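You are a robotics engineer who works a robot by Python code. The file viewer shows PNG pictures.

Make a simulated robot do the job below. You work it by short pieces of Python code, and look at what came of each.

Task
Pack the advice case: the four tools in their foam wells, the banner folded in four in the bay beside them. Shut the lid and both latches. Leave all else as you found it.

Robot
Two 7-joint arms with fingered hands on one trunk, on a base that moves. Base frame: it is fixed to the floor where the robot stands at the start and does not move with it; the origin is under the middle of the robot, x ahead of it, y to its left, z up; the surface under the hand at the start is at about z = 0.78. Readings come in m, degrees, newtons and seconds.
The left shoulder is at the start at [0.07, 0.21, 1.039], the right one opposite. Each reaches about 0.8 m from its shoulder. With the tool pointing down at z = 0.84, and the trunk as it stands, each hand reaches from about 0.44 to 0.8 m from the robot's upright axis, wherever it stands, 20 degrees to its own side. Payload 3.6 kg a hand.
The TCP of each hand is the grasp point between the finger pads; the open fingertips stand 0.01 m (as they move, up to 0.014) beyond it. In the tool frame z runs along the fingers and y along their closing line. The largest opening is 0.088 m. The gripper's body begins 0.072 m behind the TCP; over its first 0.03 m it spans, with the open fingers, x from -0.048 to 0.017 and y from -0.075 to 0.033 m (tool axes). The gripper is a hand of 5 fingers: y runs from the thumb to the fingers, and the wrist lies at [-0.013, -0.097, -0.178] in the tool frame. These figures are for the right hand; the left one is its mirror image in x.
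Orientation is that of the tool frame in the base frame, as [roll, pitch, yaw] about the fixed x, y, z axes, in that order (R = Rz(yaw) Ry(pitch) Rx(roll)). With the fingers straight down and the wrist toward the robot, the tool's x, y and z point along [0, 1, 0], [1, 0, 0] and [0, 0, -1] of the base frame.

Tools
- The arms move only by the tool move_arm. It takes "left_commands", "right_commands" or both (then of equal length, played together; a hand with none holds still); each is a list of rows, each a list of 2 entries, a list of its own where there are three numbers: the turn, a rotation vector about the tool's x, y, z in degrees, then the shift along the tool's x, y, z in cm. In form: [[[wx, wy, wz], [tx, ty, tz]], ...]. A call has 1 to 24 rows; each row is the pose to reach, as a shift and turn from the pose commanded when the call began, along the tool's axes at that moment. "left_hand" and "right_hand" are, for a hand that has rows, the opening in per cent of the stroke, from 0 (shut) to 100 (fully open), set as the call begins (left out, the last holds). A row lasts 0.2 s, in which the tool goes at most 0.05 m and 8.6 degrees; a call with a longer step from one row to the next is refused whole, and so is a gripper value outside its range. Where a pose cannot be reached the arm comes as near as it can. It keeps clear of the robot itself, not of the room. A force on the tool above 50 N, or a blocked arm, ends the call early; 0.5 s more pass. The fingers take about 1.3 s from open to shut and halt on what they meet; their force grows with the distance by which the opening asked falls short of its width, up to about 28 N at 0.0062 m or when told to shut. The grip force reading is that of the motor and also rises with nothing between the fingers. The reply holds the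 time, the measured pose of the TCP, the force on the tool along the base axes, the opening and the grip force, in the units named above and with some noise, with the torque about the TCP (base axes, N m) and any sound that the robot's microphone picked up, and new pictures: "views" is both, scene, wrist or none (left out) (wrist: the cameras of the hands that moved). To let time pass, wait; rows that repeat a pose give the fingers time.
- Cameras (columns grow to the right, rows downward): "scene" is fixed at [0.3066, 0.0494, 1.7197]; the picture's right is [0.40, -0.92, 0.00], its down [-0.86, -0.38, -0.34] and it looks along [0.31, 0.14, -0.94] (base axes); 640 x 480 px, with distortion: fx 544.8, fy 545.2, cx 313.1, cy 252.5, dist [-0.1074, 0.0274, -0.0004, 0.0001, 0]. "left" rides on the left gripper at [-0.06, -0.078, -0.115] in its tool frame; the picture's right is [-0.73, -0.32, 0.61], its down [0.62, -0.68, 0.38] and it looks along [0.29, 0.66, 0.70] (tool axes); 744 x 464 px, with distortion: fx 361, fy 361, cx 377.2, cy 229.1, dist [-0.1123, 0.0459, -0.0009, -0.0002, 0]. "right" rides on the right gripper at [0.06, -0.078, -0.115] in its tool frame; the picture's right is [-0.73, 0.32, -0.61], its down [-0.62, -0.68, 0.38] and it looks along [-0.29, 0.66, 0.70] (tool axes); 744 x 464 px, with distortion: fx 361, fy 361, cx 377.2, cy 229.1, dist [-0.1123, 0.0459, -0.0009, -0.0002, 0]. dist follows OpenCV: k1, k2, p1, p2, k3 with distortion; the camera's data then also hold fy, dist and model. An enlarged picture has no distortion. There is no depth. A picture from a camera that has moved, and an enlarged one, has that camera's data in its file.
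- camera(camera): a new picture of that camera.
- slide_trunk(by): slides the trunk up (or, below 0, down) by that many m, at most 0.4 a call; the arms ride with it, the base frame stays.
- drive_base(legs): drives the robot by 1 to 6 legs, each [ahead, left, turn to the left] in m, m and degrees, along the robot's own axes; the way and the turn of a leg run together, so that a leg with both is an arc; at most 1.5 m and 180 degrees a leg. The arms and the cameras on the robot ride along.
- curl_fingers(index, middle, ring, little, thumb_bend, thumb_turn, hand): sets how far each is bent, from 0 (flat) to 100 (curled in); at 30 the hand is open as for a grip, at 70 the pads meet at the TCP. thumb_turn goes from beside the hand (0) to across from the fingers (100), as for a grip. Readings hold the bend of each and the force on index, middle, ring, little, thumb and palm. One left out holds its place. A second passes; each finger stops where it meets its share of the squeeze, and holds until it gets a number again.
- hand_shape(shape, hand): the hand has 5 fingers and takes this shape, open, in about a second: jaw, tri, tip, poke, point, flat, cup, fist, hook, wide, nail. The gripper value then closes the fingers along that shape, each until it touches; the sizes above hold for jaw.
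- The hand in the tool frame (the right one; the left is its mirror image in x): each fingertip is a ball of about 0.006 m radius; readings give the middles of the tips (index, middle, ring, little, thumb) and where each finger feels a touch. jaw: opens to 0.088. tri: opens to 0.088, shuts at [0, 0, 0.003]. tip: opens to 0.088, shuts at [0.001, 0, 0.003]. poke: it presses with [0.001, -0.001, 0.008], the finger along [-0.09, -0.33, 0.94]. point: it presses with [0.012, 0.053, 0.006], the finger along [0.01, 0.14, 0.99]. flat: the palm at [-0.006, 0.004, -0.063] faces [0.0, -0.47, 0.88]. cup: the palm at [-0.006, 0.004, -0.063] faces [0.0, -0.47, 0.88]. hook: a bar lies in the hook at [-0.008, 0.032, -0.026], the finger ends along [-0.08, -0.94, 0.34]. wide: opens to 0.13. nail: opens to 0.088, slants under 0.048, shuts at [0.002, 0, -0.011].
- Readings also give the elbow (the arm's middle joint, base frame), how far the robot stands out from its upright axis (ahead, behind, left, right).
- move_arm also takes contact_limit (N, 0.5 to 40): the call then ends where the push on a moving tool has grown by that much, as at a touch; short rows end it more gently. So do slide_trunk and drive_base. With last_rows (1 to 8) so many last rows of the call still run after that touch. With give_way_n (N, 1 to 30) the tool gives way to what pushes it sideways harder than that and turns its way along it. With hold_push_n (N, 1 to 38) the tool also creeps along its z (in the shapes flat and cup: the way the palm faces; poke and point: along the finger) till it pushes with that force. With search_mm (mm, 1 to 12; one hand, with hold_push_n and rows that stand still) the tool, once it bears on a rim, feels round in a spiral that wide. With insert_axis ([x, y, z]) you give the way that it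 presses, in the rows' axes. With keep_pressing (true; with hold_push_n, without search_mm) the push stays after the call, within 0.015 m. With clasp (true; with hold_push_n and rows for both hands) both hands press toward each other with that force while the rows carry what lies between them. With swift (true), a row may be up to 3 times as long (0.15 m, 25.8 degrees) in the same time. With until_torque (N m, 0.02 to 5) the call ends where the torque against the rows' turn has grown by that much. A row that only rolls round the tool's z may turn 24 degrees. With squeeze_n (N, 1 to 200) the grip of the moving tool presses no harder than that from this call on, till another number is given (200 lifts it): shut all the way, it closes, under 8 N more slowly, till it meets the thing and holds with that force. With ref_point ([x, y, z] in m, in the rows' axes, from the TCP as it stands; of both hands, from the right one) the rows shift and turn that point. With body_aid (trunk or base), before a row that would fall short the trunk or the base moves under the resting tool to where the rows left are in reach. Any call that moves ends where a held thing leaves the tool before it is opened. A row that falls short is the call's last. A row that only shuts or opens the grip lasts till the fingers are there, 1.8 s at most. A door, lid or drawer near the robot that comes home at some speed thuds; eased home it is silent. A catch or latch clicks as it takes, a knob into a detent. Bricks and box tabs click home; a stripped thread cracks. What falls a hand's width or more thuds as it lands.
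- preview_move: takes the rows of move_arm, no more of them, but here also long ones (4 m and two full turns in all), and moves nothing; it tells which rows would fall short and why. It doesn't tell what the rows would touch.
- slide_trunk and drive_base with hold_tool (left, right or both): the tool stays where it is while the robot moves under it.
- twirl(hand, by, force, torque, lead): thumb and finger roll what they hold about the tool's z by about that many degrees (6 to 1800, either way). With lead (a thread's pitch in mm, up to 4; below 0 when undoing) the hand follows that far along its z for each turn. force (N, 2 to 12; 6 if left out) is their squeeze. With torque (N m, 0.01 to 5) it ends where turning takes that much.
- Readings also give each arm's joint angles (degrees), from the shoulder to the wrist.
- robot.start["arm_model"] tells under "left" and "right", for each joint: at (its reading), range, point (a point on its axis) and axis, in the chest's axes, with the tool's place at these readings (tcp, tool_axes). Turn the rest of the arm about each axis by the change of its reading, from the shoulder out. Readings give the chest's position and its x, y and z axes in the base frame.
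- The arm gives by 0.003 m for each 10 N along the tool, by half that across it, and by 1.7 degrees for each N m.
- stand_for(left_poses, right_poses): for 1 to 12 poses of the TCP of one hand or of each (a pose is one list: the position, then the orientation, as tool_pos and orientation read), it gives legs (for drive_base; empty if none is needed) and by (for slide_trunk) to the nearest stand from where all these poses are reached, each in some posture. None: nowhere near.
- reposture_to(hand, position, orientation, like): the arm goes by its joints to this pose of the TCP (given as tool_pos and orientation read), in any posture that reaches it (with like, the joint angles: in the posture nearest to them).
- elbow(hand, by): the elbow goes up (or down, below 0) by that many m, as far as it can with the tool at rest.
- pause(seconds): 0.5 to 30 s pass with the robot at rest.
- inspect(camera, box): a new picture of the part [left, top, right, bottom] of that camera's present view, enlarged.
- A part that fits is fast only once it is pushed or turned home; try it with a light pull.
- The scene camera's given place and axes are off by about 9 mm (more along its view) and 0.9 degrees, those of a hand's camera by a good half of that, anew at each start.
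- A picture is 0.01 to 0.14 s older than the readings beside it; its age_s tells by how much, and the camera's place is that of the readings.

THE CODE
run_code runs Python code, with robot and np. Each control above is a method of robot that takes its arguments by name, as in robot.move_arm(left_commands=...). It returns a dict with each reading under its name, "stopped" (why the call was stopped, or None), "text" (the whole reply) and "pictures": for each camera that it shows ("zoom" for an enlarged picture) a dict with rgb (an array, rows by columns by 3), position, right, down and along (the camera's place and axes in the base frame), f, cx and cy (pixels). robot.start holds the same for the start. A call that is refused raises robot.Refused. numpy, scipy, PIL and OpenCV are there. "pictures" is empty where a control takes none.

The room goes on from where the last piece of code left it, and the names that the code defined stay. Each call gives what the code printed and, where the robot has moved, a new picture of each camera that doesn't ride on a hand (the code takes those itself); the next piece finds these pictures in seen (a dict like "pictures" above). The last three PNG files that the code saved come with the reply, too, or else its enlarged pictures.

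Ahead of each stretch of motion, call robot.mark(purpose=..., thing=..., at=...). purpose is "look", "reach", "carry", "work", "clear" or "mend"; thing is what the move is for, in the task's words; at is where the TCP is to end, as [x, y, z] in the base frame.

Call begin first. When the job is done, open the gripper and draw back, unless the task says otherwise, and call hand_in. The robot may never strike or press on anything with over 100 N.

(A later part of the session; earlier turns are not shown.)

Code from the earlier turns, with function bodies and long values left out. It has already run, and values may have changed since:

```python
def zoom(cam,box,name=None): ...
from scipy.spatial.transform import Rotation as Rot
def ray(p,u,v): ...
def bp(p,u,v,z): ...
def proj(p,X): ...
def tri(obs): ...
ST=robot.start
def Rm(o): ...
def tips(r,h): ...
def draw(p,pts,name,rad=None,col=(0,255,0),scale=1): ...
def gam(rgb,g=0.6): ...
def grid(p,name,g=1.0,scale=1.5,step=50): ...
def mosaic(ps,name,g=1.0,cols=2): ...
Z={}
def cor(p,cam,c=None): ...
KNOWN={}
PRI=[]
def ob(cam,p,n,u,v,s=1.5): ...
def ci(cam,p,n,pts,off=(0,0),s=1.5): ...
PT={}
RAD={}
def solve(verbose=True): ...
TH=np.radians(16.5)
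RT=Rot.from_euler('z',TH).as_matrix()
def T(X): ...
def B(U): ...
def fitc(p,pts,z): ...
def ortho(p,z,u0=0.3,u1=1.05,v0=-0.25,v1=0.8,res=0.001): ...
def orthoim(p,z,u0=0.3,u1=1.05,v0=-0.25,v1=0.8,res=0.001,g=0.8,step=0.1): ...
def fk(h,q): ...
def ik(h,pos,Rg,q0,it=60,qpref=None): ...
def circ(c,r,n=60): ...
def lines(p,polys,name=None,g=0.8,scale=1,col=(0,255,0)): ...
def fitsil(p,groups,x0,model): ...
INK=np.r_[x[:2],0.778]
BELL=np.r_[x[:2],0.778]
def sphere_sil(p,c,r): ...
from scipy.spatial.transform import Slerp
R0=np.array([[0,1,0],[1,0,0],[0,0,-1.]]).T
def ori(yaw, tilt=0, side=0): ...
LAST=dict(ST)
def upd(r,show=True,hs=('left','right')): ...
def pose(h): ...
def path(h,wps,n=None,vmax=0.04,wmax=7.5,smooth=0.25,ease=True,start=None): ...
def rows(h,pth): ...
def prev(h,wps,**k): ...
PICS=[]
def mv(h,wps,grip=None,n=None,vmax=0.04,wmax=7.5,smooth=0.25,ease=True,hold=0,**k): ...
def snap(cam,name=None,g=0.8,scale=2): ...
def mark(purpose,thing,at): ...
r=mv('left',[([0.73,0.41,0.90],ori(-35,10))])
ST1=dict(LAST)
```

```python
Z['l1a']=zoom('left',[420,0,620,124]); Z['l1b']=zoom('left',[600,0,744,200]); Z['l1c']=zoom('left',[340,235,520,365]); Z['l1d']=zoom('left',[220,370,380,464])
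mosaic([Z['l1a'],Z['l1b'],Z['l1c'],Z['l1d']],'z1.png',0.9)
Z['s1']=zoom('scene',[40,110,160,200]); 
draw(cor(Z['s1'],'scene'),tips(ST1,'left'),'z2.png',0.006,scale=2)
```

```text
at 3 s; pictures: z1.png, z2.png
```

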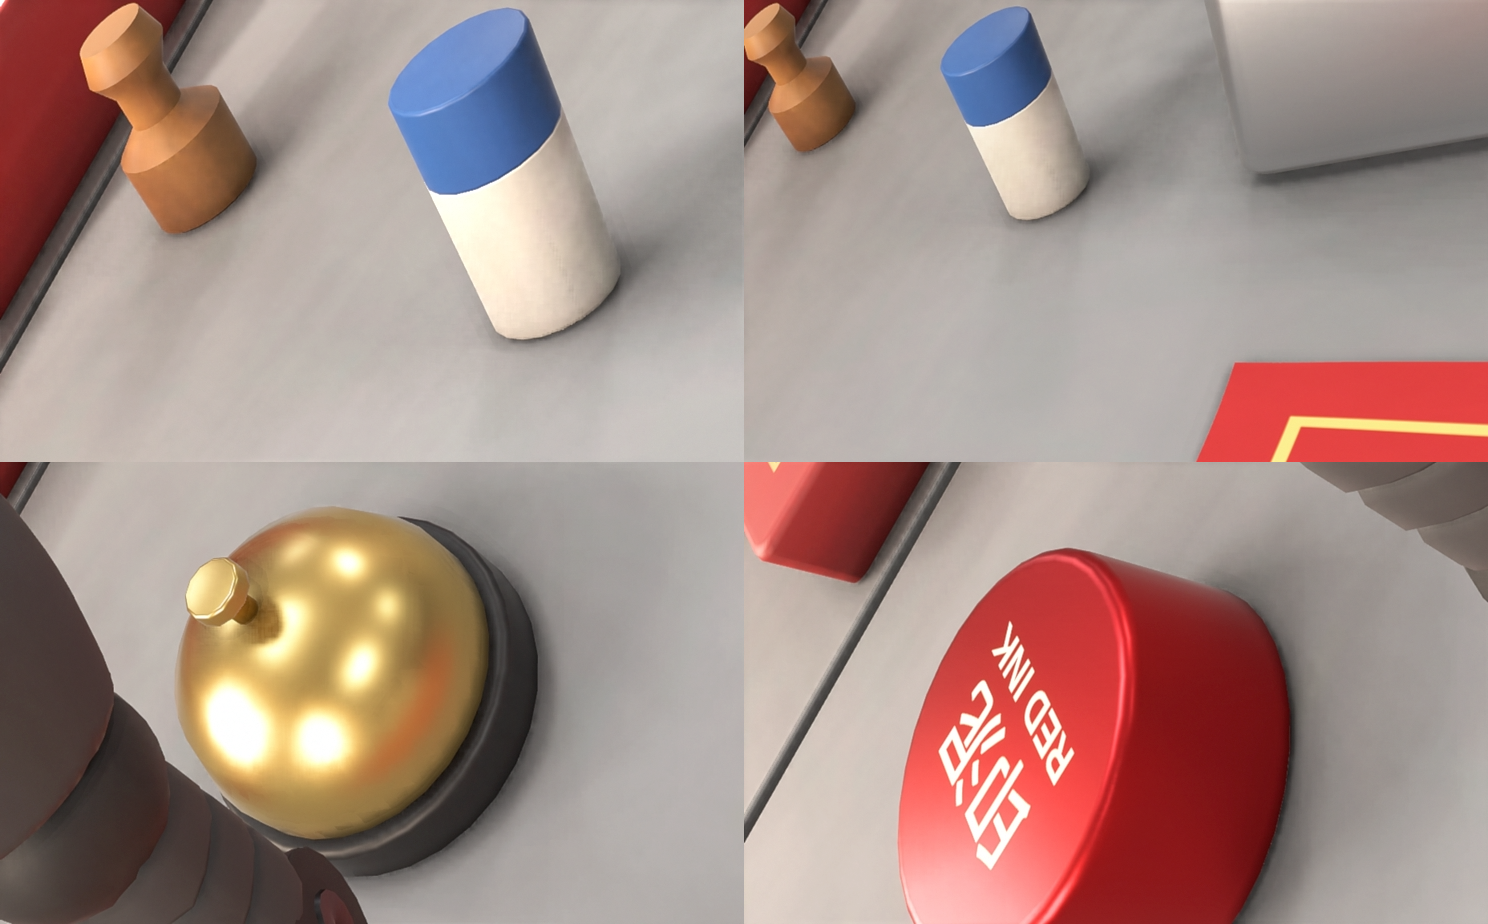

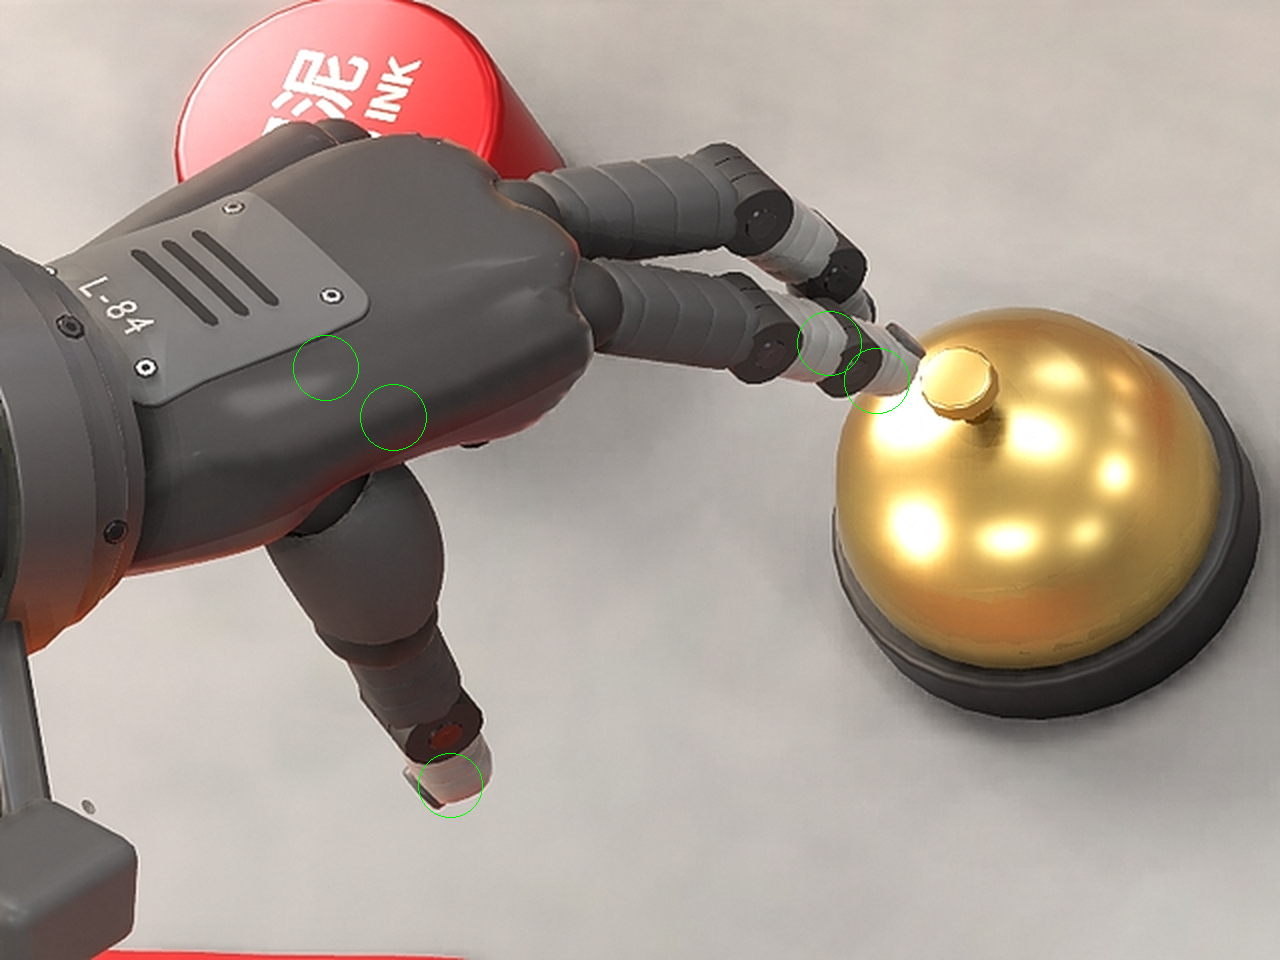

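```python
ob('left',Z['l1b'],'banBR',490,363); ob('left',Z['l1b'],'yelBR',552,421)
ob('left',Z['l1c'],'knob',211,127,2); ob('scene',Z['bell'],'knob',236,154,2)
t1=tips(ST1,'left'); KNOWN['l1_0']=t1[0]; KNOWN['l1_4']=t1[4]
ob('scene',Z['s1'],'l1_0',443,182,4); ob('scene',Z['s1'],'l1_4',223,386,4)
ci('scene',Z['ink'],'inkb',[(468,268),(455,312),(400,365),(330,387),(270,372),(462,238)],s=3)
ci('left',Z['l1d'],'inkb',[(1250,603),(1280,655),(1292,730),(1283,810),(1258,880)],(744,462),s=3)
ci('scene',Z['bell'],'bellb',[(470,258),(455,315),(405,375),(300,414),(220,398),(455,205)],s=3)
ci('left',Z['l1c'],'bellb',[(528,608),(539,680),(522,760),(480,820),(420,863),(365,876)],(0,462),s=3)
PRI.append(lambda X:[(X['inkb'][2]-X['bellb'][2])/0.001,(X['inkb'][2]+0.002-X['banBR'][2])/0.002,(X['knob'][0]-X['bellb'][0])/0.0005,(X['knob'][1]-X['bellb'][1])/0.0005])
PT['inkb']=INK.copy();RAD['inkb']=0.032;PT['bellb']=BELL.copy();RAD['bellb']=0.04
solve()
for n in ['inkb','bellb','knob','w1','w2','w3','w4']: print(n,T(PT[n]),RAD.get(n))
ZT=PT['bellb'][2]
q=cor(Z['l1a'],'left')
x,e=fitsil(q,[[(497,329),(520,339),(560,331),(600,305),(621,268)],[(388,100),(410,58),(460,20),(505,7),(526,17)]],[*B([0.8,0.17,0])[:2],0.017,0.06],lambda x:[(np.r_[x[:2],ZT],x[2]),(np.r_[x[:2],ZT+x[3]],x[2])]); print('glue',T(np.r_[x[:2],0]),x,e); GLUE=np.r_[x[:2],ZT]
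pl=[circ(GLUE,x[2]),circ(GLUE+[0,0,x[3]],x[2])]
x,e=fitsil(q,[[(162,228),(180,233),(215,217),(243,192),(257,163)],[(80,45),(95,22),(125,3),(137,5),(130,27),(100,52)]],[*B([0.9,0.05,0])[:2],0.018,0.06,0.012],lambda x:[(np.r_[x[:2],ZT],x[2]),(np.r_[x[:2],ZT+x[3]],x[4])]); print('stamp',T(np.r_[x[:2],0]),x,e); STAMP=np.r_[x[:2],ZT]
pl+=[circ(STAMP,x[2]),circ(STAMP+[0,0,x[3]],x[4]),circ(STAMP+[0,0,0.025],x[2])]
lines(q,pl,'z1.png',scale=2)
```

```text
rms 0.5026077697732919 [('left:w1', np.float64(-2.5))]
scene [-0.2129 -0.9464  0.0997] [ -7.9069 -11.9953   7.813 ]
left [-0.5479  0.2319  0.1256] [-1.0559  4.2243 -0.1575]
right [ 0.2741  0.1807 -0.111 ] [ 0.5001 -4.1915  6.2356]
banBR [0.5876 0.4431 0.7802] 0 sd [0.9353 0.908  1.2225]
bayBL [0.6635 0.2144 0.789 ] 0 sd [2.2325 1.3683 3.5996]
bayBR [0.718  0.033  0.7889] 0 sd [3.0802 1.311  3.5882]
divtop [0.6662 0.2202 0.8496] 0 sd [1.7215 0.9568 2.1831]
foamc [0.6643 0.2216 0.8135] 0 sd [1.6855 1.0168 1.7936]
foot1 [ 2.0087 -0.1077  0.0119] 0 sd [13.3774  6.1025  4.9432]
foot3 [ 1.3264 -0.3051  0.0117] 0 sd [7.9089 5.5892 4.9579]
knob [0.6572 0.6093 0.8377] 0 sd [1.1209 0.7124 1.2056]
latchLbar [0.3868 0.2609 0.8425] 0 sd [0.9182 0.9633 2.8976]
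yelBR [0.566  0.4553 0.7792] 0 sd [0.9509 0.9051 1.2357]
bellb [0.6571 0.6093 0.779 ] 0.04 sd [1.1225 0.7721 1.593 ]
inkb [0.667  0.7649 0.7788] 0.0328 sd [1.6037 1.7503 1.5613]
w1 [0.5812 0.3074 0.8135] 0.0408 sd [1.1961 0.7693 1.7751]
w2 [0.4509 0.2681 0.8135] 0.033 sd [0.8967 0.8418 1.8418]
w3 [0.5712 0.2259 0.8133] 0.0157 sd [1.186  0.8578 1.8176]
w4 [0.4892 0.2033 0.8133] 0.02 sd [0.9702 0.9335 1.8218]
inkb [0.8568 0.544  0.7788] 0.03276667775300763
bellb [0.8031 0.3976 0.779 ] 0.040026887144701706
knob [0.8032 0.3976 0.8377] None
w1 [0.6445 0.1296 0.8135] 0.040766813371098935
w2 [0.5085 0.129  0.8135] 0.03302992440187162
w3 [0.6119 0.0543 0.8133] 0.015681658099842618
w4 [0.5268 0.0559 0.8133] 0.020043617750751627
glue [0.7686 0.1743 0.    ] [0.6875 0.3855 0.014  0.0677] 0.36697974972501113
stamp [0.9166 0.0905 0.    ] [0.8531 0.3471 0.0186 0.067  0.0122] 1.6484880926144232
at 3 s; pictures: z1.png
```

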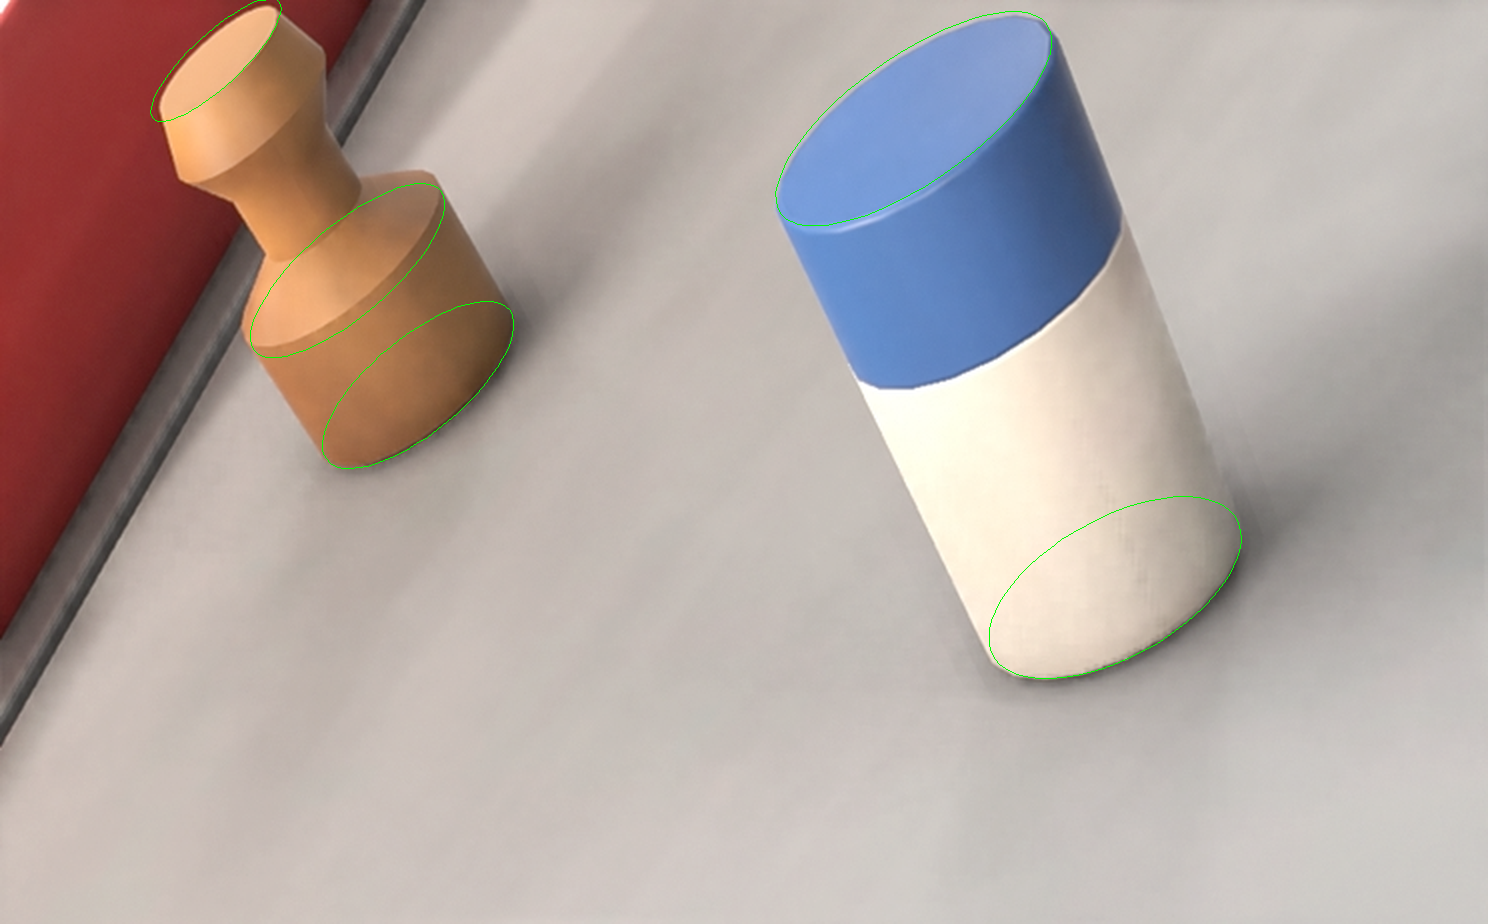

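```python
Z['lidTL']=zoom('scene',[195,55,275,115]); Z['lidTR']=zoom('scene',[405,70,485,130]); Z['lidBL']=zoom('scene',[200,165,280,225]); Z['lidBR']=zoom('scene',[385,180,465,240])
mosaic([Z['lidTL'],Z['lidTR'],Z['lidBL'],Z['lidBR']],'z1.png',0.8)
Z['lidmid']=zoom('scene',[300,55,380,115]); Z['latL']=zoom('scene',[195,340,275,400]); Z['latR']=zoom('scene',[345,360,425,420]); 
Z['rl']=zoom('right',[280,0,470,120])
mosaic([Z['lidmid'],Z['rl'],Z['latL'],Z['latR']],'z2.png',0.8)
```

```text
at 3 s; pictures: z1.png, z2.png
```

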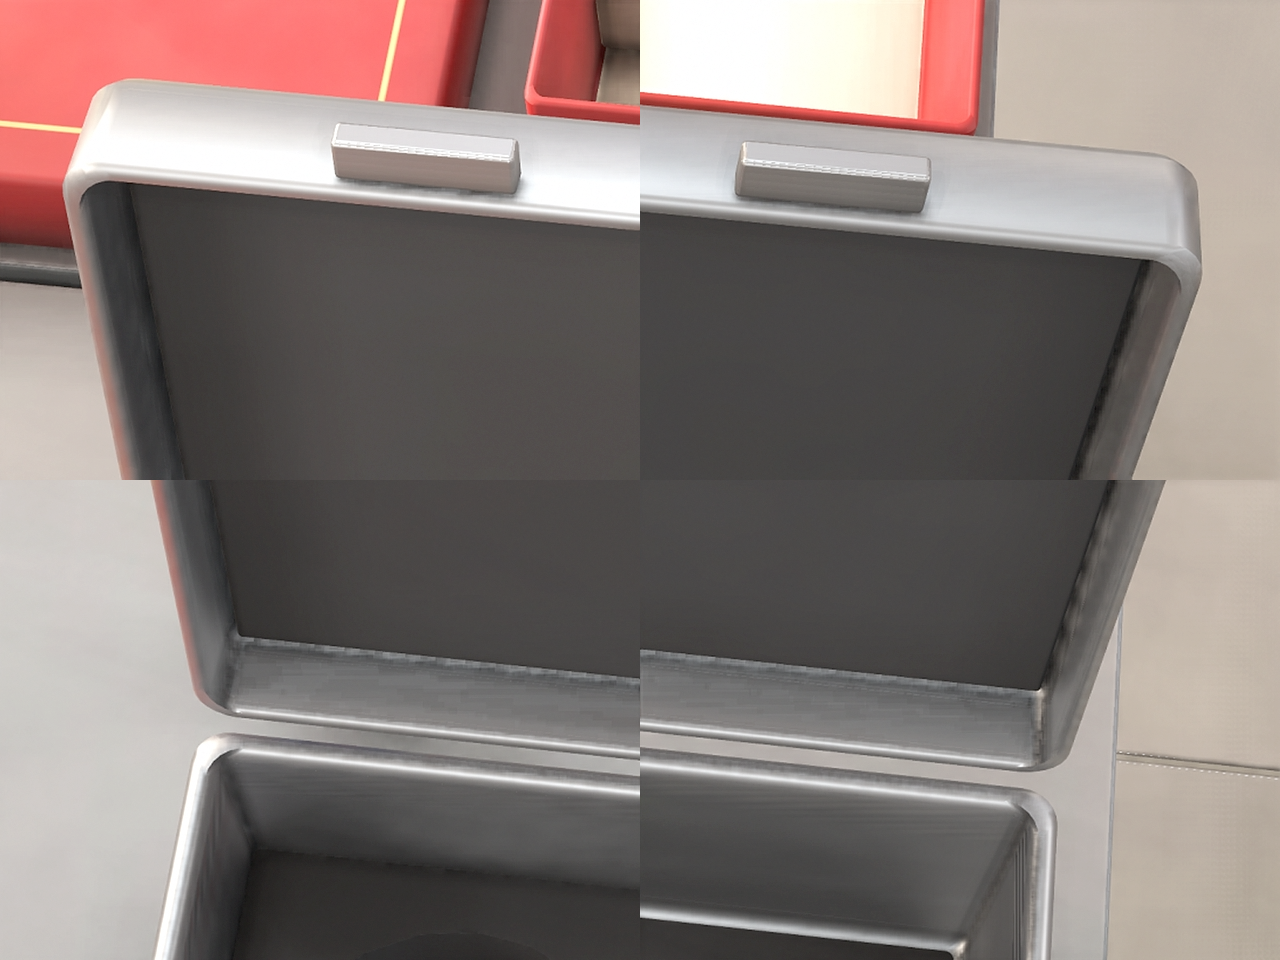

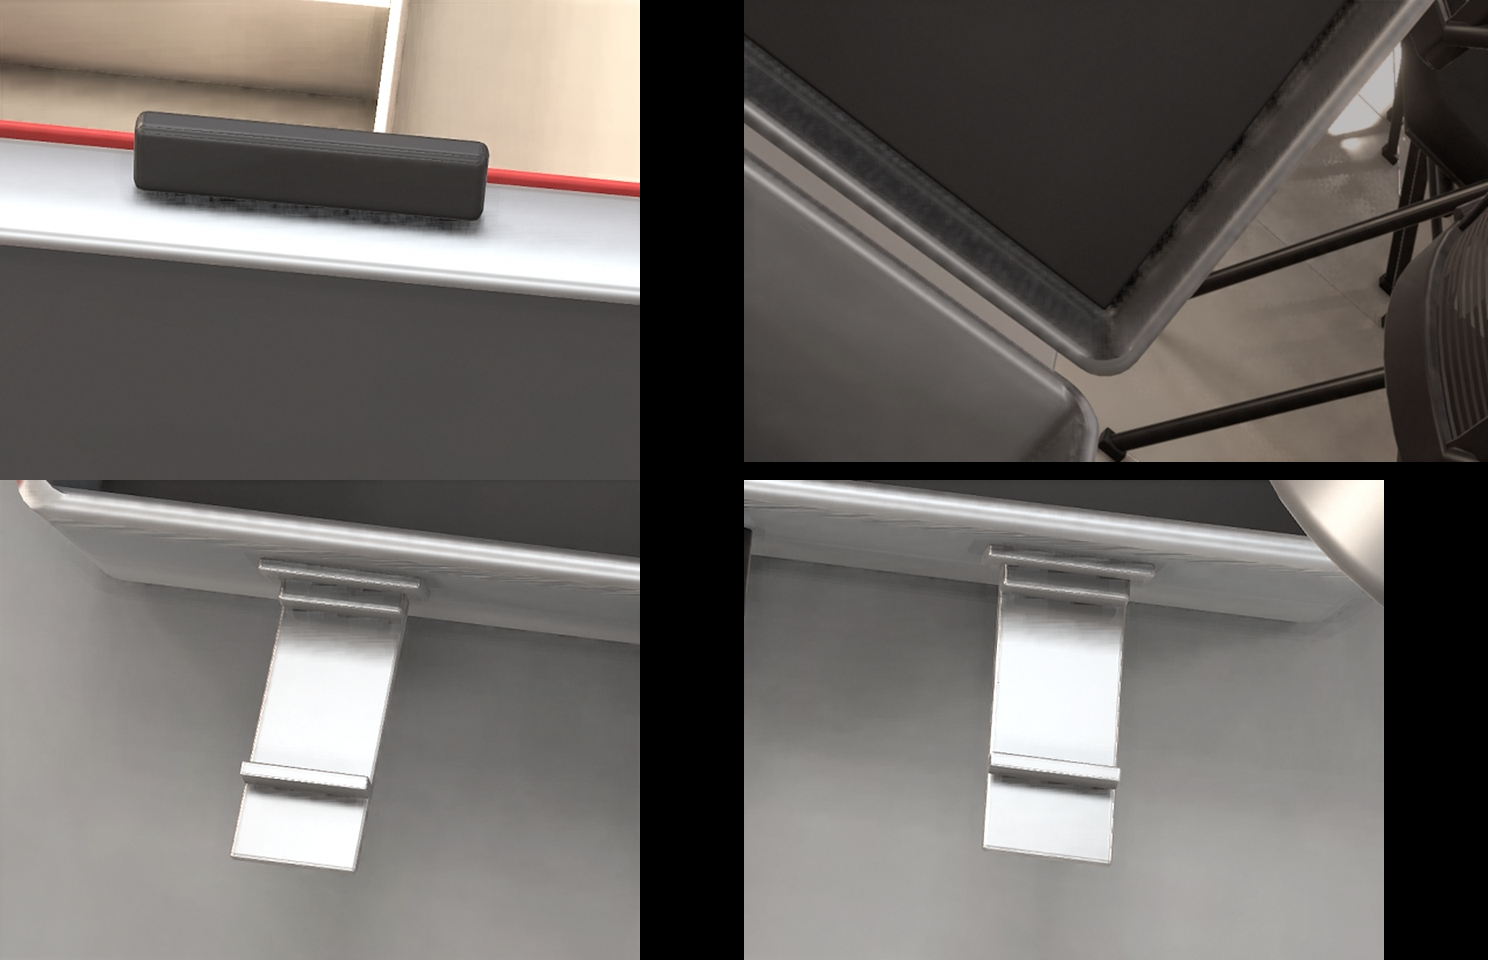

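```python
def hit(p,u,v,axis,val):
    o,d=ray(p,u,v); o=T(o); d=T(d); return o+d*(val-o[axis])/d[axis]
c=lambda k:cor(Z[k],'scene')
print('case L outer',hit(c('lidBL'),165,900-480,2,0.858),'R outer',hit(c('lidBR'),1055-640,900-480,2,0.858),'back',hit(c('lidBL'),500,760-480,2,0.86),hit(c('lidBR'),300,778-480,2,0.86),'front',hit(c('latL'),300,45,2,0.858),hit(c('latR'),300,45,2,0.858))
print('case bottom front',hit(c('latL'),550,152,2,ZT),hit(c('latR'),450,128,2,ZT))
print('case bottom back-left',hit(cor(Z['l1b'],'left'),512,172,2,ZT),hit(cor(Z['l1b'],'left'),740,135,2,ZT))
for z in (1.1,1.11,1.12,1.13):
    print(z,'rim',hit(c('lidTL'),63,190,2,z),hit(c('lidTR'),563,275,2,z),'mid rim',hit(c('lidmid'),300,262,2,z),'back',hit(c('lidmid'),60,142,2,z-0.008))
print(T(tri([(c('lidBR'),1040-640,691-480),(cor(Z['rl'],'right'),1106-744,310)])[0]))
print(T(tri([(c('lidBL'),240,636-480),(cor(Z['la'],'left'),63,390)])[0]))
```

```text
case L outer [0.6668 0.1902 0.858 ] R outer [ 0.6845 -0.1815  0.858 ] back [0.7077 0.1229 0.86  ] [ 0.7091 -0.155   0.86  ] front [0.4515 0.1308 0.858 ] [ 0.4504 -0.1095  0.858 ]
case bottom front [0.4473 0.0868 0.779 ] [ 0.4487 -0.1506  0.779 ]
case bottom back-left [0.703  0.1834 0.779 ] [0.6549 0.184  0.779 ]
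1.1 rim [0.7721 0.194  1.1   ] [ 0.7749 -0.1831  1.1   ] mid rim [0.7783 0.0058 1.1   ] back [0.8046 0.0518 1.092 ]
1.11 rim [0.7648 0.1904 1.11  ] [ 0.7675 -0.1806  1.11  ] mid rim [0.7708 0.0052 1.11  ] back [0.7968 0.0505 1.102 ]
1.12 rim [0.7574 0.1868 1.12  ] [ 0.7601 -0.1781  1.12  ] mid rim [0.7634 0.0046 1.12  ] back [0.7891 0.0492 1.112 ]
1.13 rim [0.7501 0.1831 1.13  ] [ 0.7528 -0.1756  1.13  ] mid rim [0.756  0.0041 1.13  ] back [0.7813 0.0479 1.122 ]
[ 0.7295 -0.175   0.8656]
[0.7246 0.1794 0.8694]
at 3 s; pictures: none, as the robot has not moved
```

```python
HU,HZ=0.708,0.86; PHI=np.radians(103.4)
def boxd(X,lo,hi):
    d=np.maximum(np.maximum(lo-X,X-hi),0); ins=np.minimum(np.max(np.maximum(lo-X,X-hi),axis=-1),0); return np.linalg.norm(d,axis=-1)+ins
def env_d(X,phi=None):
    phi=PHI if phi is None else phi
    a=np.array([-np.cos(phi),0,np.sin(phi)]); nrm=np.array([np.sin(phi),0,np.cos(phi)])
    Y=X-[HU,0,HZ]; Lc=np.stack([Y@a,Y[:,1],Y@nrm],1)
    D={'lid':boxd(Lc,np.array([0,-0.183,0]),np.array([0.262,0.189,0.029])),
       'wl':boxd(X,np.array([0.448,0.182,0.77]),np.array([0.708,0.189,0.86])),
       'wr':boxd(X,np.array([0.448,-0.183,0.77]),np.array([0.708,-0.176,0.86])),
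       'wf':boxd(X,np.array([0.448,-0.183,0.77]),np.array([0.455,0.189,0.86])),
       'wb':boxd(X,np.array([0.701,-0.183,0.77]),np.array([0.708,0.189,0.86])),
       'div':boxd(X,np.array([0.448,0.016,0.77]),np.array([0.708,0.023,0.85])),
       'tab':boxd(X,np.array([0.336,-0.21,0.7]),np.array([1.6,0.725,0.779])),
       'gift':boxd(X,np.array([1.0,-0.21,0.7]),np.array([1.4,0.2,0.87]))}
    return D
def hand_spheres(h,w=0.088,jaw=False):
    y=w/2+0.006; k=w/0.088
    s=[]
    xs=[-0.0067,0.0064]+([0.022,0.036] if jaw else [])
    for x in xs:
        s+=[(x,y,0.003,0.0065),(x,y+0.004+0.006*(1-k),-0.015,0.008),(x*1.3,0.036+0.017*k,-0.034,0.009),(x*1.4,0.03+0.009*k,-0.05,0.009)]
    s+=[(0,-y,0.002,0.0065),(0,-y-0.003,-0.016,0.008),(0,-0.028-0.02*k,-0.04,0.010),(-0.002,-0.032-0.008*k,-0.065,0.016)]
    for x in (-0.005,0.014,0.033): s+=[(x,0.018,-0.068,0.015),(x,-0.005,-0.085,0.016),(x*0.8+0.003,-0.03,-0.1,0.02)]
    s+=[(0.025,0.015,-0.04,0.012),(0.036,0.01,-0.048,0.011)]
    s+=[(0.0126,-0.058,-0.125,0.037),(0.0126,-0.075,-0.15,0.037),(0.0126,-0.097,-0.178,0.05),(-0.063,-0.085,-0.122,0.02),(-0.035,-0.075,-0.13,0.012)]
    s=np.array(s)
    if h=='right': s[:,0]*=-1
    return s
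def clear(h,U,R,w=0.088,jaw=False,arm=None,phi=None):
    s=hand_spheres(h,w,jaw); X=np.array(U)+s[:,:3]@(RT.T@R).T; rad=s[:,3]
    if arm is not None:
        sh,el,wr=arm; t=np.linspace(0,1,8)[:,None]
        X=np.r_[X,wr+(el-wr)*t,el+(sh-el)*t]; rad=np.r_[rad,[0.035]*7+[0.05],[0.05]*8]
    D=env_d(X,phi); return {k:(round(float((d-rad).min()),3),int((d-rad).argmin())) for k,d in D.items()}
def stand_ik(h,st,U,R,q0):
    u,v,hd,zc=st; Rb=Rot.from_euler('z',hd,degrees=True).as_matrix(); o=np.array([u,v,zc])
    q,e=ik(h,Rb.T@(np.array(U)-o),Rb.T@RT.T@R,q0,it=80)
    _,_,pts,_=fk(h,q); W=pts@Rb.T+o
    return q,e,(W[1],W[3],W[5])
def worst(d,skip=('tab',)): 
    k=min((k for k in d if k not in skip),key=lambda k:d[k][0]); return k,d[k]
for yw in (-60,-75,-90):
    for tl in (10,20,30):
        print('glue',yw,tl,[ (sd,worst(clear('left',[0.769,0.174,0.838],ori(yw,tl,sd),0.05))) for sd in (0,-10,-20)])
for yw in (-40,-55,-70):
    print('stamp',yw,[(tl,worst(clear('left',[0.917,0.09,0.838],ori(yw,tl),0.05))) for tl in (10,20,30)])
for w,U,wd in (('w1',[0.6445,0.1296,0.817],0.078),('w2',[0.5085,0.129,0.82],0.074)):
    for tl in (0,10): print(w,tl,[(yw,worst(clear('left',U,ori(yw,tl),wd))) for yw in (-30,-40,-50,-60)])
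```

```text
glue -60 10 [(0, ('lid', (-0.014, 13))), (-10, ('lid', (0.001, 13))), (-20, ('lid', (0.015, 13)))]
glue -60 20 [(0, ('lid', (-0.004, 13))), (-10, ('lid', (0.005, 13))), (-20, ('lid', (0.018, 12)))]
glue -60 30 [(0, ('lid', (-0.008, 12))), (-10, ('lid', (0.002, 12))), (-20, ('lid', (0.014, 12)))]
glue -75 10 [(0, ('lid', (-0.009, 13))), (-10, ('lid', (0.006, 13))), (-20, ('lid', (0.02, 13)))]
glue -75 20 [(0, ('lid', (-0.002, 12))), (-10, ('lid', (0.009, 12))), (-20, ('lid', (0.021, 12)))]
glue -75 30 [(0, ('lid', (-0.005, 12))), (-10, ('lid', (0.007, 12))), (-20, ('lid', (0.019, 12)))]
glue -90 10 [(0, ('lid', (-0.004, 13))), (-10, ('lid', (0.01, 13))), (-20, ('lid', (0.02, 2)))]
glue -90 20 [(0, ('lid', (-0.001, 12))), (-10, ('lid', (0.011, 12))), (-20, ('lid', (0.019, 2)))]
glue -90 30 [(0, ('lid', (0.0, 12))), (-10, ('lid', (0.012, 2))), (-20, ('lid', (0.017, 2)))]
stamp -40 [(10, ('lid', (0.006, 25))), (20, ('lid', (-0.006, 25))), (30, ('lid', (-0.01, 25)))]
stamp -55 [(10, ('lid', (0.026, 26))), (20, ('lid', (0.022, 26))), (30, ('lid', (0.019, 26)))]
stamp -70 [(10, ('gift', (0.041, 22))), (20, ('lid', (0.042, 26))), (30, ('lid', (0.043, 26)))]
w1 0 [(-30, ('wb', (-0.001, 6))), (-40, ('wb', (0.003, 6))), (-50, ('wl', (0.007, 10))), (-60, ('wl', (0.003, 10)))]
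w1 10 [(-30, ('wb', (0.005, 6))), (-40, ('wb', (0.008, 6))), (-50, ('wl', (0.003, 10))), (-60, ('wl', (-0.003, 10)))]
w2 0 [(-30, ('wf', (0.005, 10))), (-40, ('wf', (0.009, 10))), (-50, ('wl', (0.009, 10))), (-60, ('wl', (0.004, 10)))]
w2 10 [(-30, ('wf', (-0.001, 10))), (-40, ('wf', (0.004, 10))), (-50, ('wl', (0.004, 10))), (-60, ('wl', (-0.001, 10)))]
at 3 s; pictures: none, as the robot has not moved
```

```python
POS={'bell':([0.803,0.398,0.807],ori(-45,0)),'w1':([0.6445,0.1296,0.817],ori(-45,0)),'ink':([0.857,0.544,0.81],ori(-20,0)),'w2':([0.5085,0.129,0.82],ori(-45,0)),
 'glue':([0.769,0.174,0.838],ori(-70,15,-18)),'w3':([0.612,0.054,0.845],ori(-55,15,-18)),'stamp':([0.917,0.09,0.838],ori(-58,27)),'w4':([0.527,0.056,0.845],ori(-55,27))}
qs=[LAST['left_joint angles'],ST['left_joint angles'],[40,60,-20,70,70,-60,0]]
for st in [(0.10,0.40,-50,1.04),(0.10,0.40,-50,1.10),(0.11,0.32,-45,1.08),(0.12,0.36,-60,1.08),(0.12,0.30,-35,1.08),(0.10,0.45,-60,1.08)]:
    print(st)
    for n,(U,R) in POS.items():
        best=min((stand_ik('left',st,U,R,q0) for q0 in qs),key=lambda t:round(t[1],3))
        print('   ',n,round(best[1],3),best[0].round(0),'reach',np.linalg.norm(best[2][0]-best[2][2]).round(3),'el',best[2][1].round(2),worst(clear('left',U,R,0.06,arm=best[2])))
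```

```text
(0.1, 0.4, -50, 1.04)
    bell 0.0 [  3. 104. -28.  96.  97. -28.   8.] reach 0.444 el [0.55 0.66 1.1 ] ('lid', (0.185, 2))
    w1 0.0 [ 55.  53. -54. 109.  44. -80.  52.] reach 0.397 el [0.59 0.49 0.94] ('wb', (0.008, 6))
    ink 0.0 [  5. 113. -48.  85. 118. -18.   7.] reach 0.482 el [0.53 0.66 1.14] ('lid', (0.305, 26))
    w2 0.0 [  95.   48. -105.  128.   48.  -78.   92.] reach 0.315 el [0.61 0.45 1.05] ('wl', (0.014, 10))
    glue 0.0 [ 41.  54. -22.  74.  92. -61. -21.] reach 0.512 el [0.58 0.53 0.92] ('lid', (0.017, 13))
    w3 0.0 [ 42.  44. -36. 107.  44. -60.  41.] reach 0.403 el [0.57 0.48 0.88] ('div', (-0.003, 0))
    stamp 0.0 [ 68.  32. -27.  27.  76. -37. -45.] reach 0.595 el [0.58 0.38 0.96] ('lid', (0.024, 26))
    w4 0.0 [ 34.  33. -43. 126.   3. -79.  49.] reach 0.325 el [0.53 0.45 0.83] ('div', (0.002, 0))
(0.1, 0.4, -50, 1.1)
    bell 0.0 [ -5.  95. -22.  93.  87. -26.  12.] reach 0.455 el [0.56 0.66 1.12] ('lid', (0.185, 2))
    w1 0.0 [ 39.  46. -42. 106.  33. -78.  46.] reach 0.408 el [0.57 0.49 0.94] ('wb', (0.008, 6))
    ink 0.0 [ -8. 108. -42.  81. 119. -10.   7.] reach 0.492 el [0.55 0.65 1.17] ('lid', (0.305, 26))
    w2 0.0 [ 78.  48. -97. 125.  36. -79.  90.] reach 0.329 el [0.61 0.45 1.05] ('wl', (0.014, 10))
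    glue 0.0 [ 36.  51. -22.  70.  93. -57. -28.] reach 0.523 el [0.57 0.52 0.95] ('lid', (0.017, 13))
    w3 0.0 [ 34.  42. -36. 103.  39. -53.  39.] reach 0.417 el [0.55 0.49 0.92] ('div', (-0.003, 0))
    stamp 0.009 [ 66.  28. -28.  17.  89. -32. -61.] reach 0.6 el [0.57 0.37 1.01] ('lid', (0.024, 26))
    w4 0.0 [ 23.  30. -40. 121.  -5. -70.  47.] reach 0.345 el [0.49 0.47 0.86] ('div', (0.002, 0))
(0.11, 0.32, -45, 1.08)
    bell 0.0 [ -4. 105. -31.  94. 115. -19. -13.] reach 0.452 el [0.54 0.61 1.14] ('lid', (0.185, 2))
    w1 0.0 [ 35.  53. -39. 117.  38. -79.  46.] reach 0.362 el [0.57 0.49 0.93] ('wb', (0.008, 6))
    ink 0.0 [  7. 106. -50.  77. 131. -18. -15.] reach 0.503 el [0.53 0.63 1.14] ('wl', (0.3, 43))
    w2 0.0 [  84.   54. -103.  138.   37.  -80.   92.] reach 0.27 el [0.61 0.44 1.05] ('wl', (0.014, 10))
    glue 0.0 [ 31.  56. -19.  78.  98. -60. -29.] reach 0.501 el [0.56 0.51 0.94] ('lid', (0.017, 13))
    w3 0.0 [ 30.  49. -33. 115.  44. -54.  39.] reach 0.37 el [0.55 0.49 0.91] ('div', (-0.003, 0))
    stamp 0.0 [ 55.  36. -26.  43.  79. -38. -42.] reach 0.578 el [0.58 0.38 0.96] ('lid', (0.024, 26))
    w4 0.0 [ 19.  36. -39. 134.  -2. -73.  47.] reach 0.286 el [0.5  0.46 0.84] ('div', (0.002, 0))
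(0.12, 0.36, -60, 1.08)
    bell 0.0 [ 26. 117. -74. 101. 142.  -8. -33.] reach 0.425 el [0.56 0.59 1.19] ('lid', (0.185, 2))
    w1 0.0 [ 20.  72. -29. 124.  40. -73.  60.] reach 0.331 el [0.61 0.5  0.99] ('wb', (0.008, 6))
    ink 0.0 [ 38. 118. -92.  85. 152. -12. -32.] reach 0.481 el [0.54 0.61 1.17] ('wl', (0.28, 43))
    w2 0.003 [  98.   64. -120.  142.   37.  -80.  103.] reach 0.248 el [0.64 0.4  1.09] ('wl', (0.014, 10))
    glue 0.0 [-16.  77.  10.  88. 119. -41. -31.] reach 0.471 el [0.6  0.55 1.01] ('lid', (0.017, 13))
    w3 0.0 [ 12.  66. -20. 122.  39. -49.  56.] reach 0.34 el [0.6  0.5  0.96] ('div', (-0.003, 0))
    stamp 0.0 [ 35.  57. -19.  60.  80. -32. -26.] reach 0.547 el [0.61 0.43 0.95] ('lid', (0.024, 26))
    w4 0.0 [ 12.  48. -33. 140.  -5. -78.  60.] reach 0.262 el [0.56 0.45 0.87] ('div', (0.002, 0))
(0.12, 0.3, -35, 1.08)
    bell 0.0 [ 18.  77. -23.  91.  80. -49.  -5.] reach 0.46 el [0.51 0.65 1.01] ('lid', (0.185, 2))
    w1 0.0 [ 44.  43. -48. 113.  37. -80.  42.] reach 0.377 el [0.55 0.49 0.92] ('wb', (0.008, 6))
    ink 0.0 [  9.  87. -22.  75.  89. -39.   2.] reach 0.509 el [0.5  0.66 1.06] ('lid', (0.305, 26))
    w2 0.0 [  82.   44. -101.  134.   37.  -79.   88.] reach 0.286 el [0.6  0.45 1.04] ('wl', (0.014, 10))
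    glue 0.0 [ 42.  44. -27.  74.  92. -64. -30.] reach 0.513 el [0.55 0.5  0.93] ('lid', (0.017, 13))
    w3 0.0 [ 37.  38. -41. 111.  44. -57.  34.] reach 0.385 el [0.53 0.48 0.89] ('div', (-0.003, 0))
    stamp 0.0 [ 63.  23. -29.  31.  80. -38. -51.] reach 0.592 el [0.58 0.37 0.97] ('lid', (0.024, 26))
    w4 0.0 [ 23.  28. -46. 131.  -1. -72.  41.] reach 0.3 el [0.47 0.46 0.83] ('div', (0.002, 0))
(0.1, 0.45, -60, 1.08)
    bell 0.0 [ -8. 115. -41.  97. 114.  -6.   6.] reach 0.44 el [0.58 0.61 1.19] ('lid', (0.185, 2))
    w1 0.0 [ 38.  54. -38. 106.  36. -79.  51.] reach 0.405 el [0.59 0.5  0.94] ('wb', (0.008, 6))
    ink 0.0 [  7. 115. -65.  87. 135.  -5.  -1.] reach 0.474 el [0.56 0.64 1.19] ('lid', (0.305, 26))
    w2 0.0 [  85.   54. -101.  125.   41.  -79.   94.] reach 0.33 el [0.62 0.44 1.06] ('wl', (0.014, 10))
    glue 0.0 [ 27.  61. -16.  74.  96. -52. -23.] reach 0.512 el [0.59 0.54 0.96] ('lid', (0.017, 13))
    w3 0.0 [ 33.  49. -31. 104.  39. -54.  45.] reach 0.413 el [0.58 0.49 0.92] ('div', (-0.003, 0))
    stamp 0.0 [ 63.  38. -22.  22.  81. -33. -51.] reach 0.598 el [0.59 0.38 0.99] ('lid', (0.024, 26))
    w4 0.0 [ 26.  36. -37. 121.  -3. -75.  53.] reach 0.344 el [0.52 0.46 0.86] ('div', (0.002, 0))
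at 3 s; pictures: none, as the robot has not moved
```

```python
def basepose():
    x,y,hd=LAST['robot x, y, heading']; return T([x,y,0])[:2],hd-np.degrees(TH)
def leg(u,v,hd):
    x,y,h0=LAST['robot x, y, heading']; d=B([u,v,0])[:2]-[x,y]; a=np.radians(h0)
    d=np.array([[np.cos(a),np.sin(a)],[-np.sin(a),np.cos(a)]])@d; th=np.radians(hd)+TH-a
    if abs(th)>1e-4:
        V=np.array([[np.sin(th),-(1-np.cos(th))],[1-np.cos(th),np.sin(th)]])/th; d=np.linalg.solve(V,d)
    return [float(d[0]),float(d[1]),float(np.degrees(th))]
lg=leg(0.105,0.38,-50); print(lg)
mark('reach','bell',[0.73,0.41,0.90])
r=upd(robot.drive_base(legs=[lg],hold_tool='left')); print(basepose(),r['stands out'],r['chest position'],T(r['left_elbow']))
print({k:v for k,v in r['pictures']['scene'].items() if k!='rgb'})
```

```text
[-0.1222181219424614, 0.3816247399472438, -33.5]
t 12.0 stopped None
  left T [0.7279 0.4064 0.9014] y [ 0.81 -0.56  0.17] z [ 0.14 -0.1  -0.98] F [-0.7 -0.9 -1. ] w 0.0864 ff [0.0, 0.1, 0.0, 0.0, 0.1, 0.0] q [1.4, 147.3, -49.6, 126.6, 125.7, 12.5, 11.0]
  right T [ 0.456  -0.0699  0.8981] y [ 0.64 -0.77 -0.  ] z [-0.  0. -1.] F [ 0.4 -0.5  0.5] w 0.0873 ff [0.0, 0.0, 0.0, 0.0, 0.0, 0.1] q [96.5, 22.8, -91.3, 96.9, 60.3, -81.0, 76.8]
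(array([0.1024, 0.3784]), np.float64(-50.0)) [0.633, 0.267, 0.549, 0.36] [-0.0045, 0.3925, 1.0389] [0.4612 0.566  1.2866]
{'position': array([0.3066, 0.0494, 1.7197]), 'right': array([ 0.4018, -0.9157,  0.    ]), 'down': array([-0.8612, -0.3779, -0.3398]), 'along': array([ 0.3112,  0.1365, -0.9405]), 'f': 544.8, 'cx': 313.1, 'cy': 252.5, 'fy': 545.2, 'dist': array([-0.1074,  0.0274, -0.0004,  0.0001,  0.    ]), 'model': 'radial', 'age_s': 0.087}
at 12 s; pictures: scene
```

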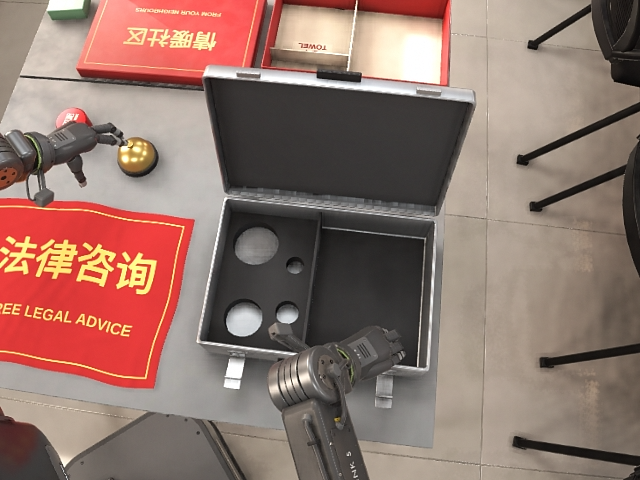

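```python
ST2=dict(LAST)
Z['s2']=zoom('scene',[40,110,160,200]); Z['s2r']=zoom('scene',[330,310,430,385])
i1=draw(cor(Z['s2'],'scene'),tips(ST2,'left'),None,0.006); i2=draw(cor(Z['s2r'],'scene'),tips(ST2,'right'),None,0.006)
L2=snap('left'); q=cor(L2,'left')
i3=lines(q,[circ(PT['bellb'],0.04),circ(PT['knob'],0.007),circ(PT['inkb'],0.0328),circ(GLUE,0.014),circ(STAMP,0.0186),circ(PT['banBR'],0.002)],'z2.png',scale=2)
mosaic([i1,i2],'z1.png')
R2=snap('right','z3.png')
```

```text
at 12 s; pictures: z2.png, z1.png, z3.png
```

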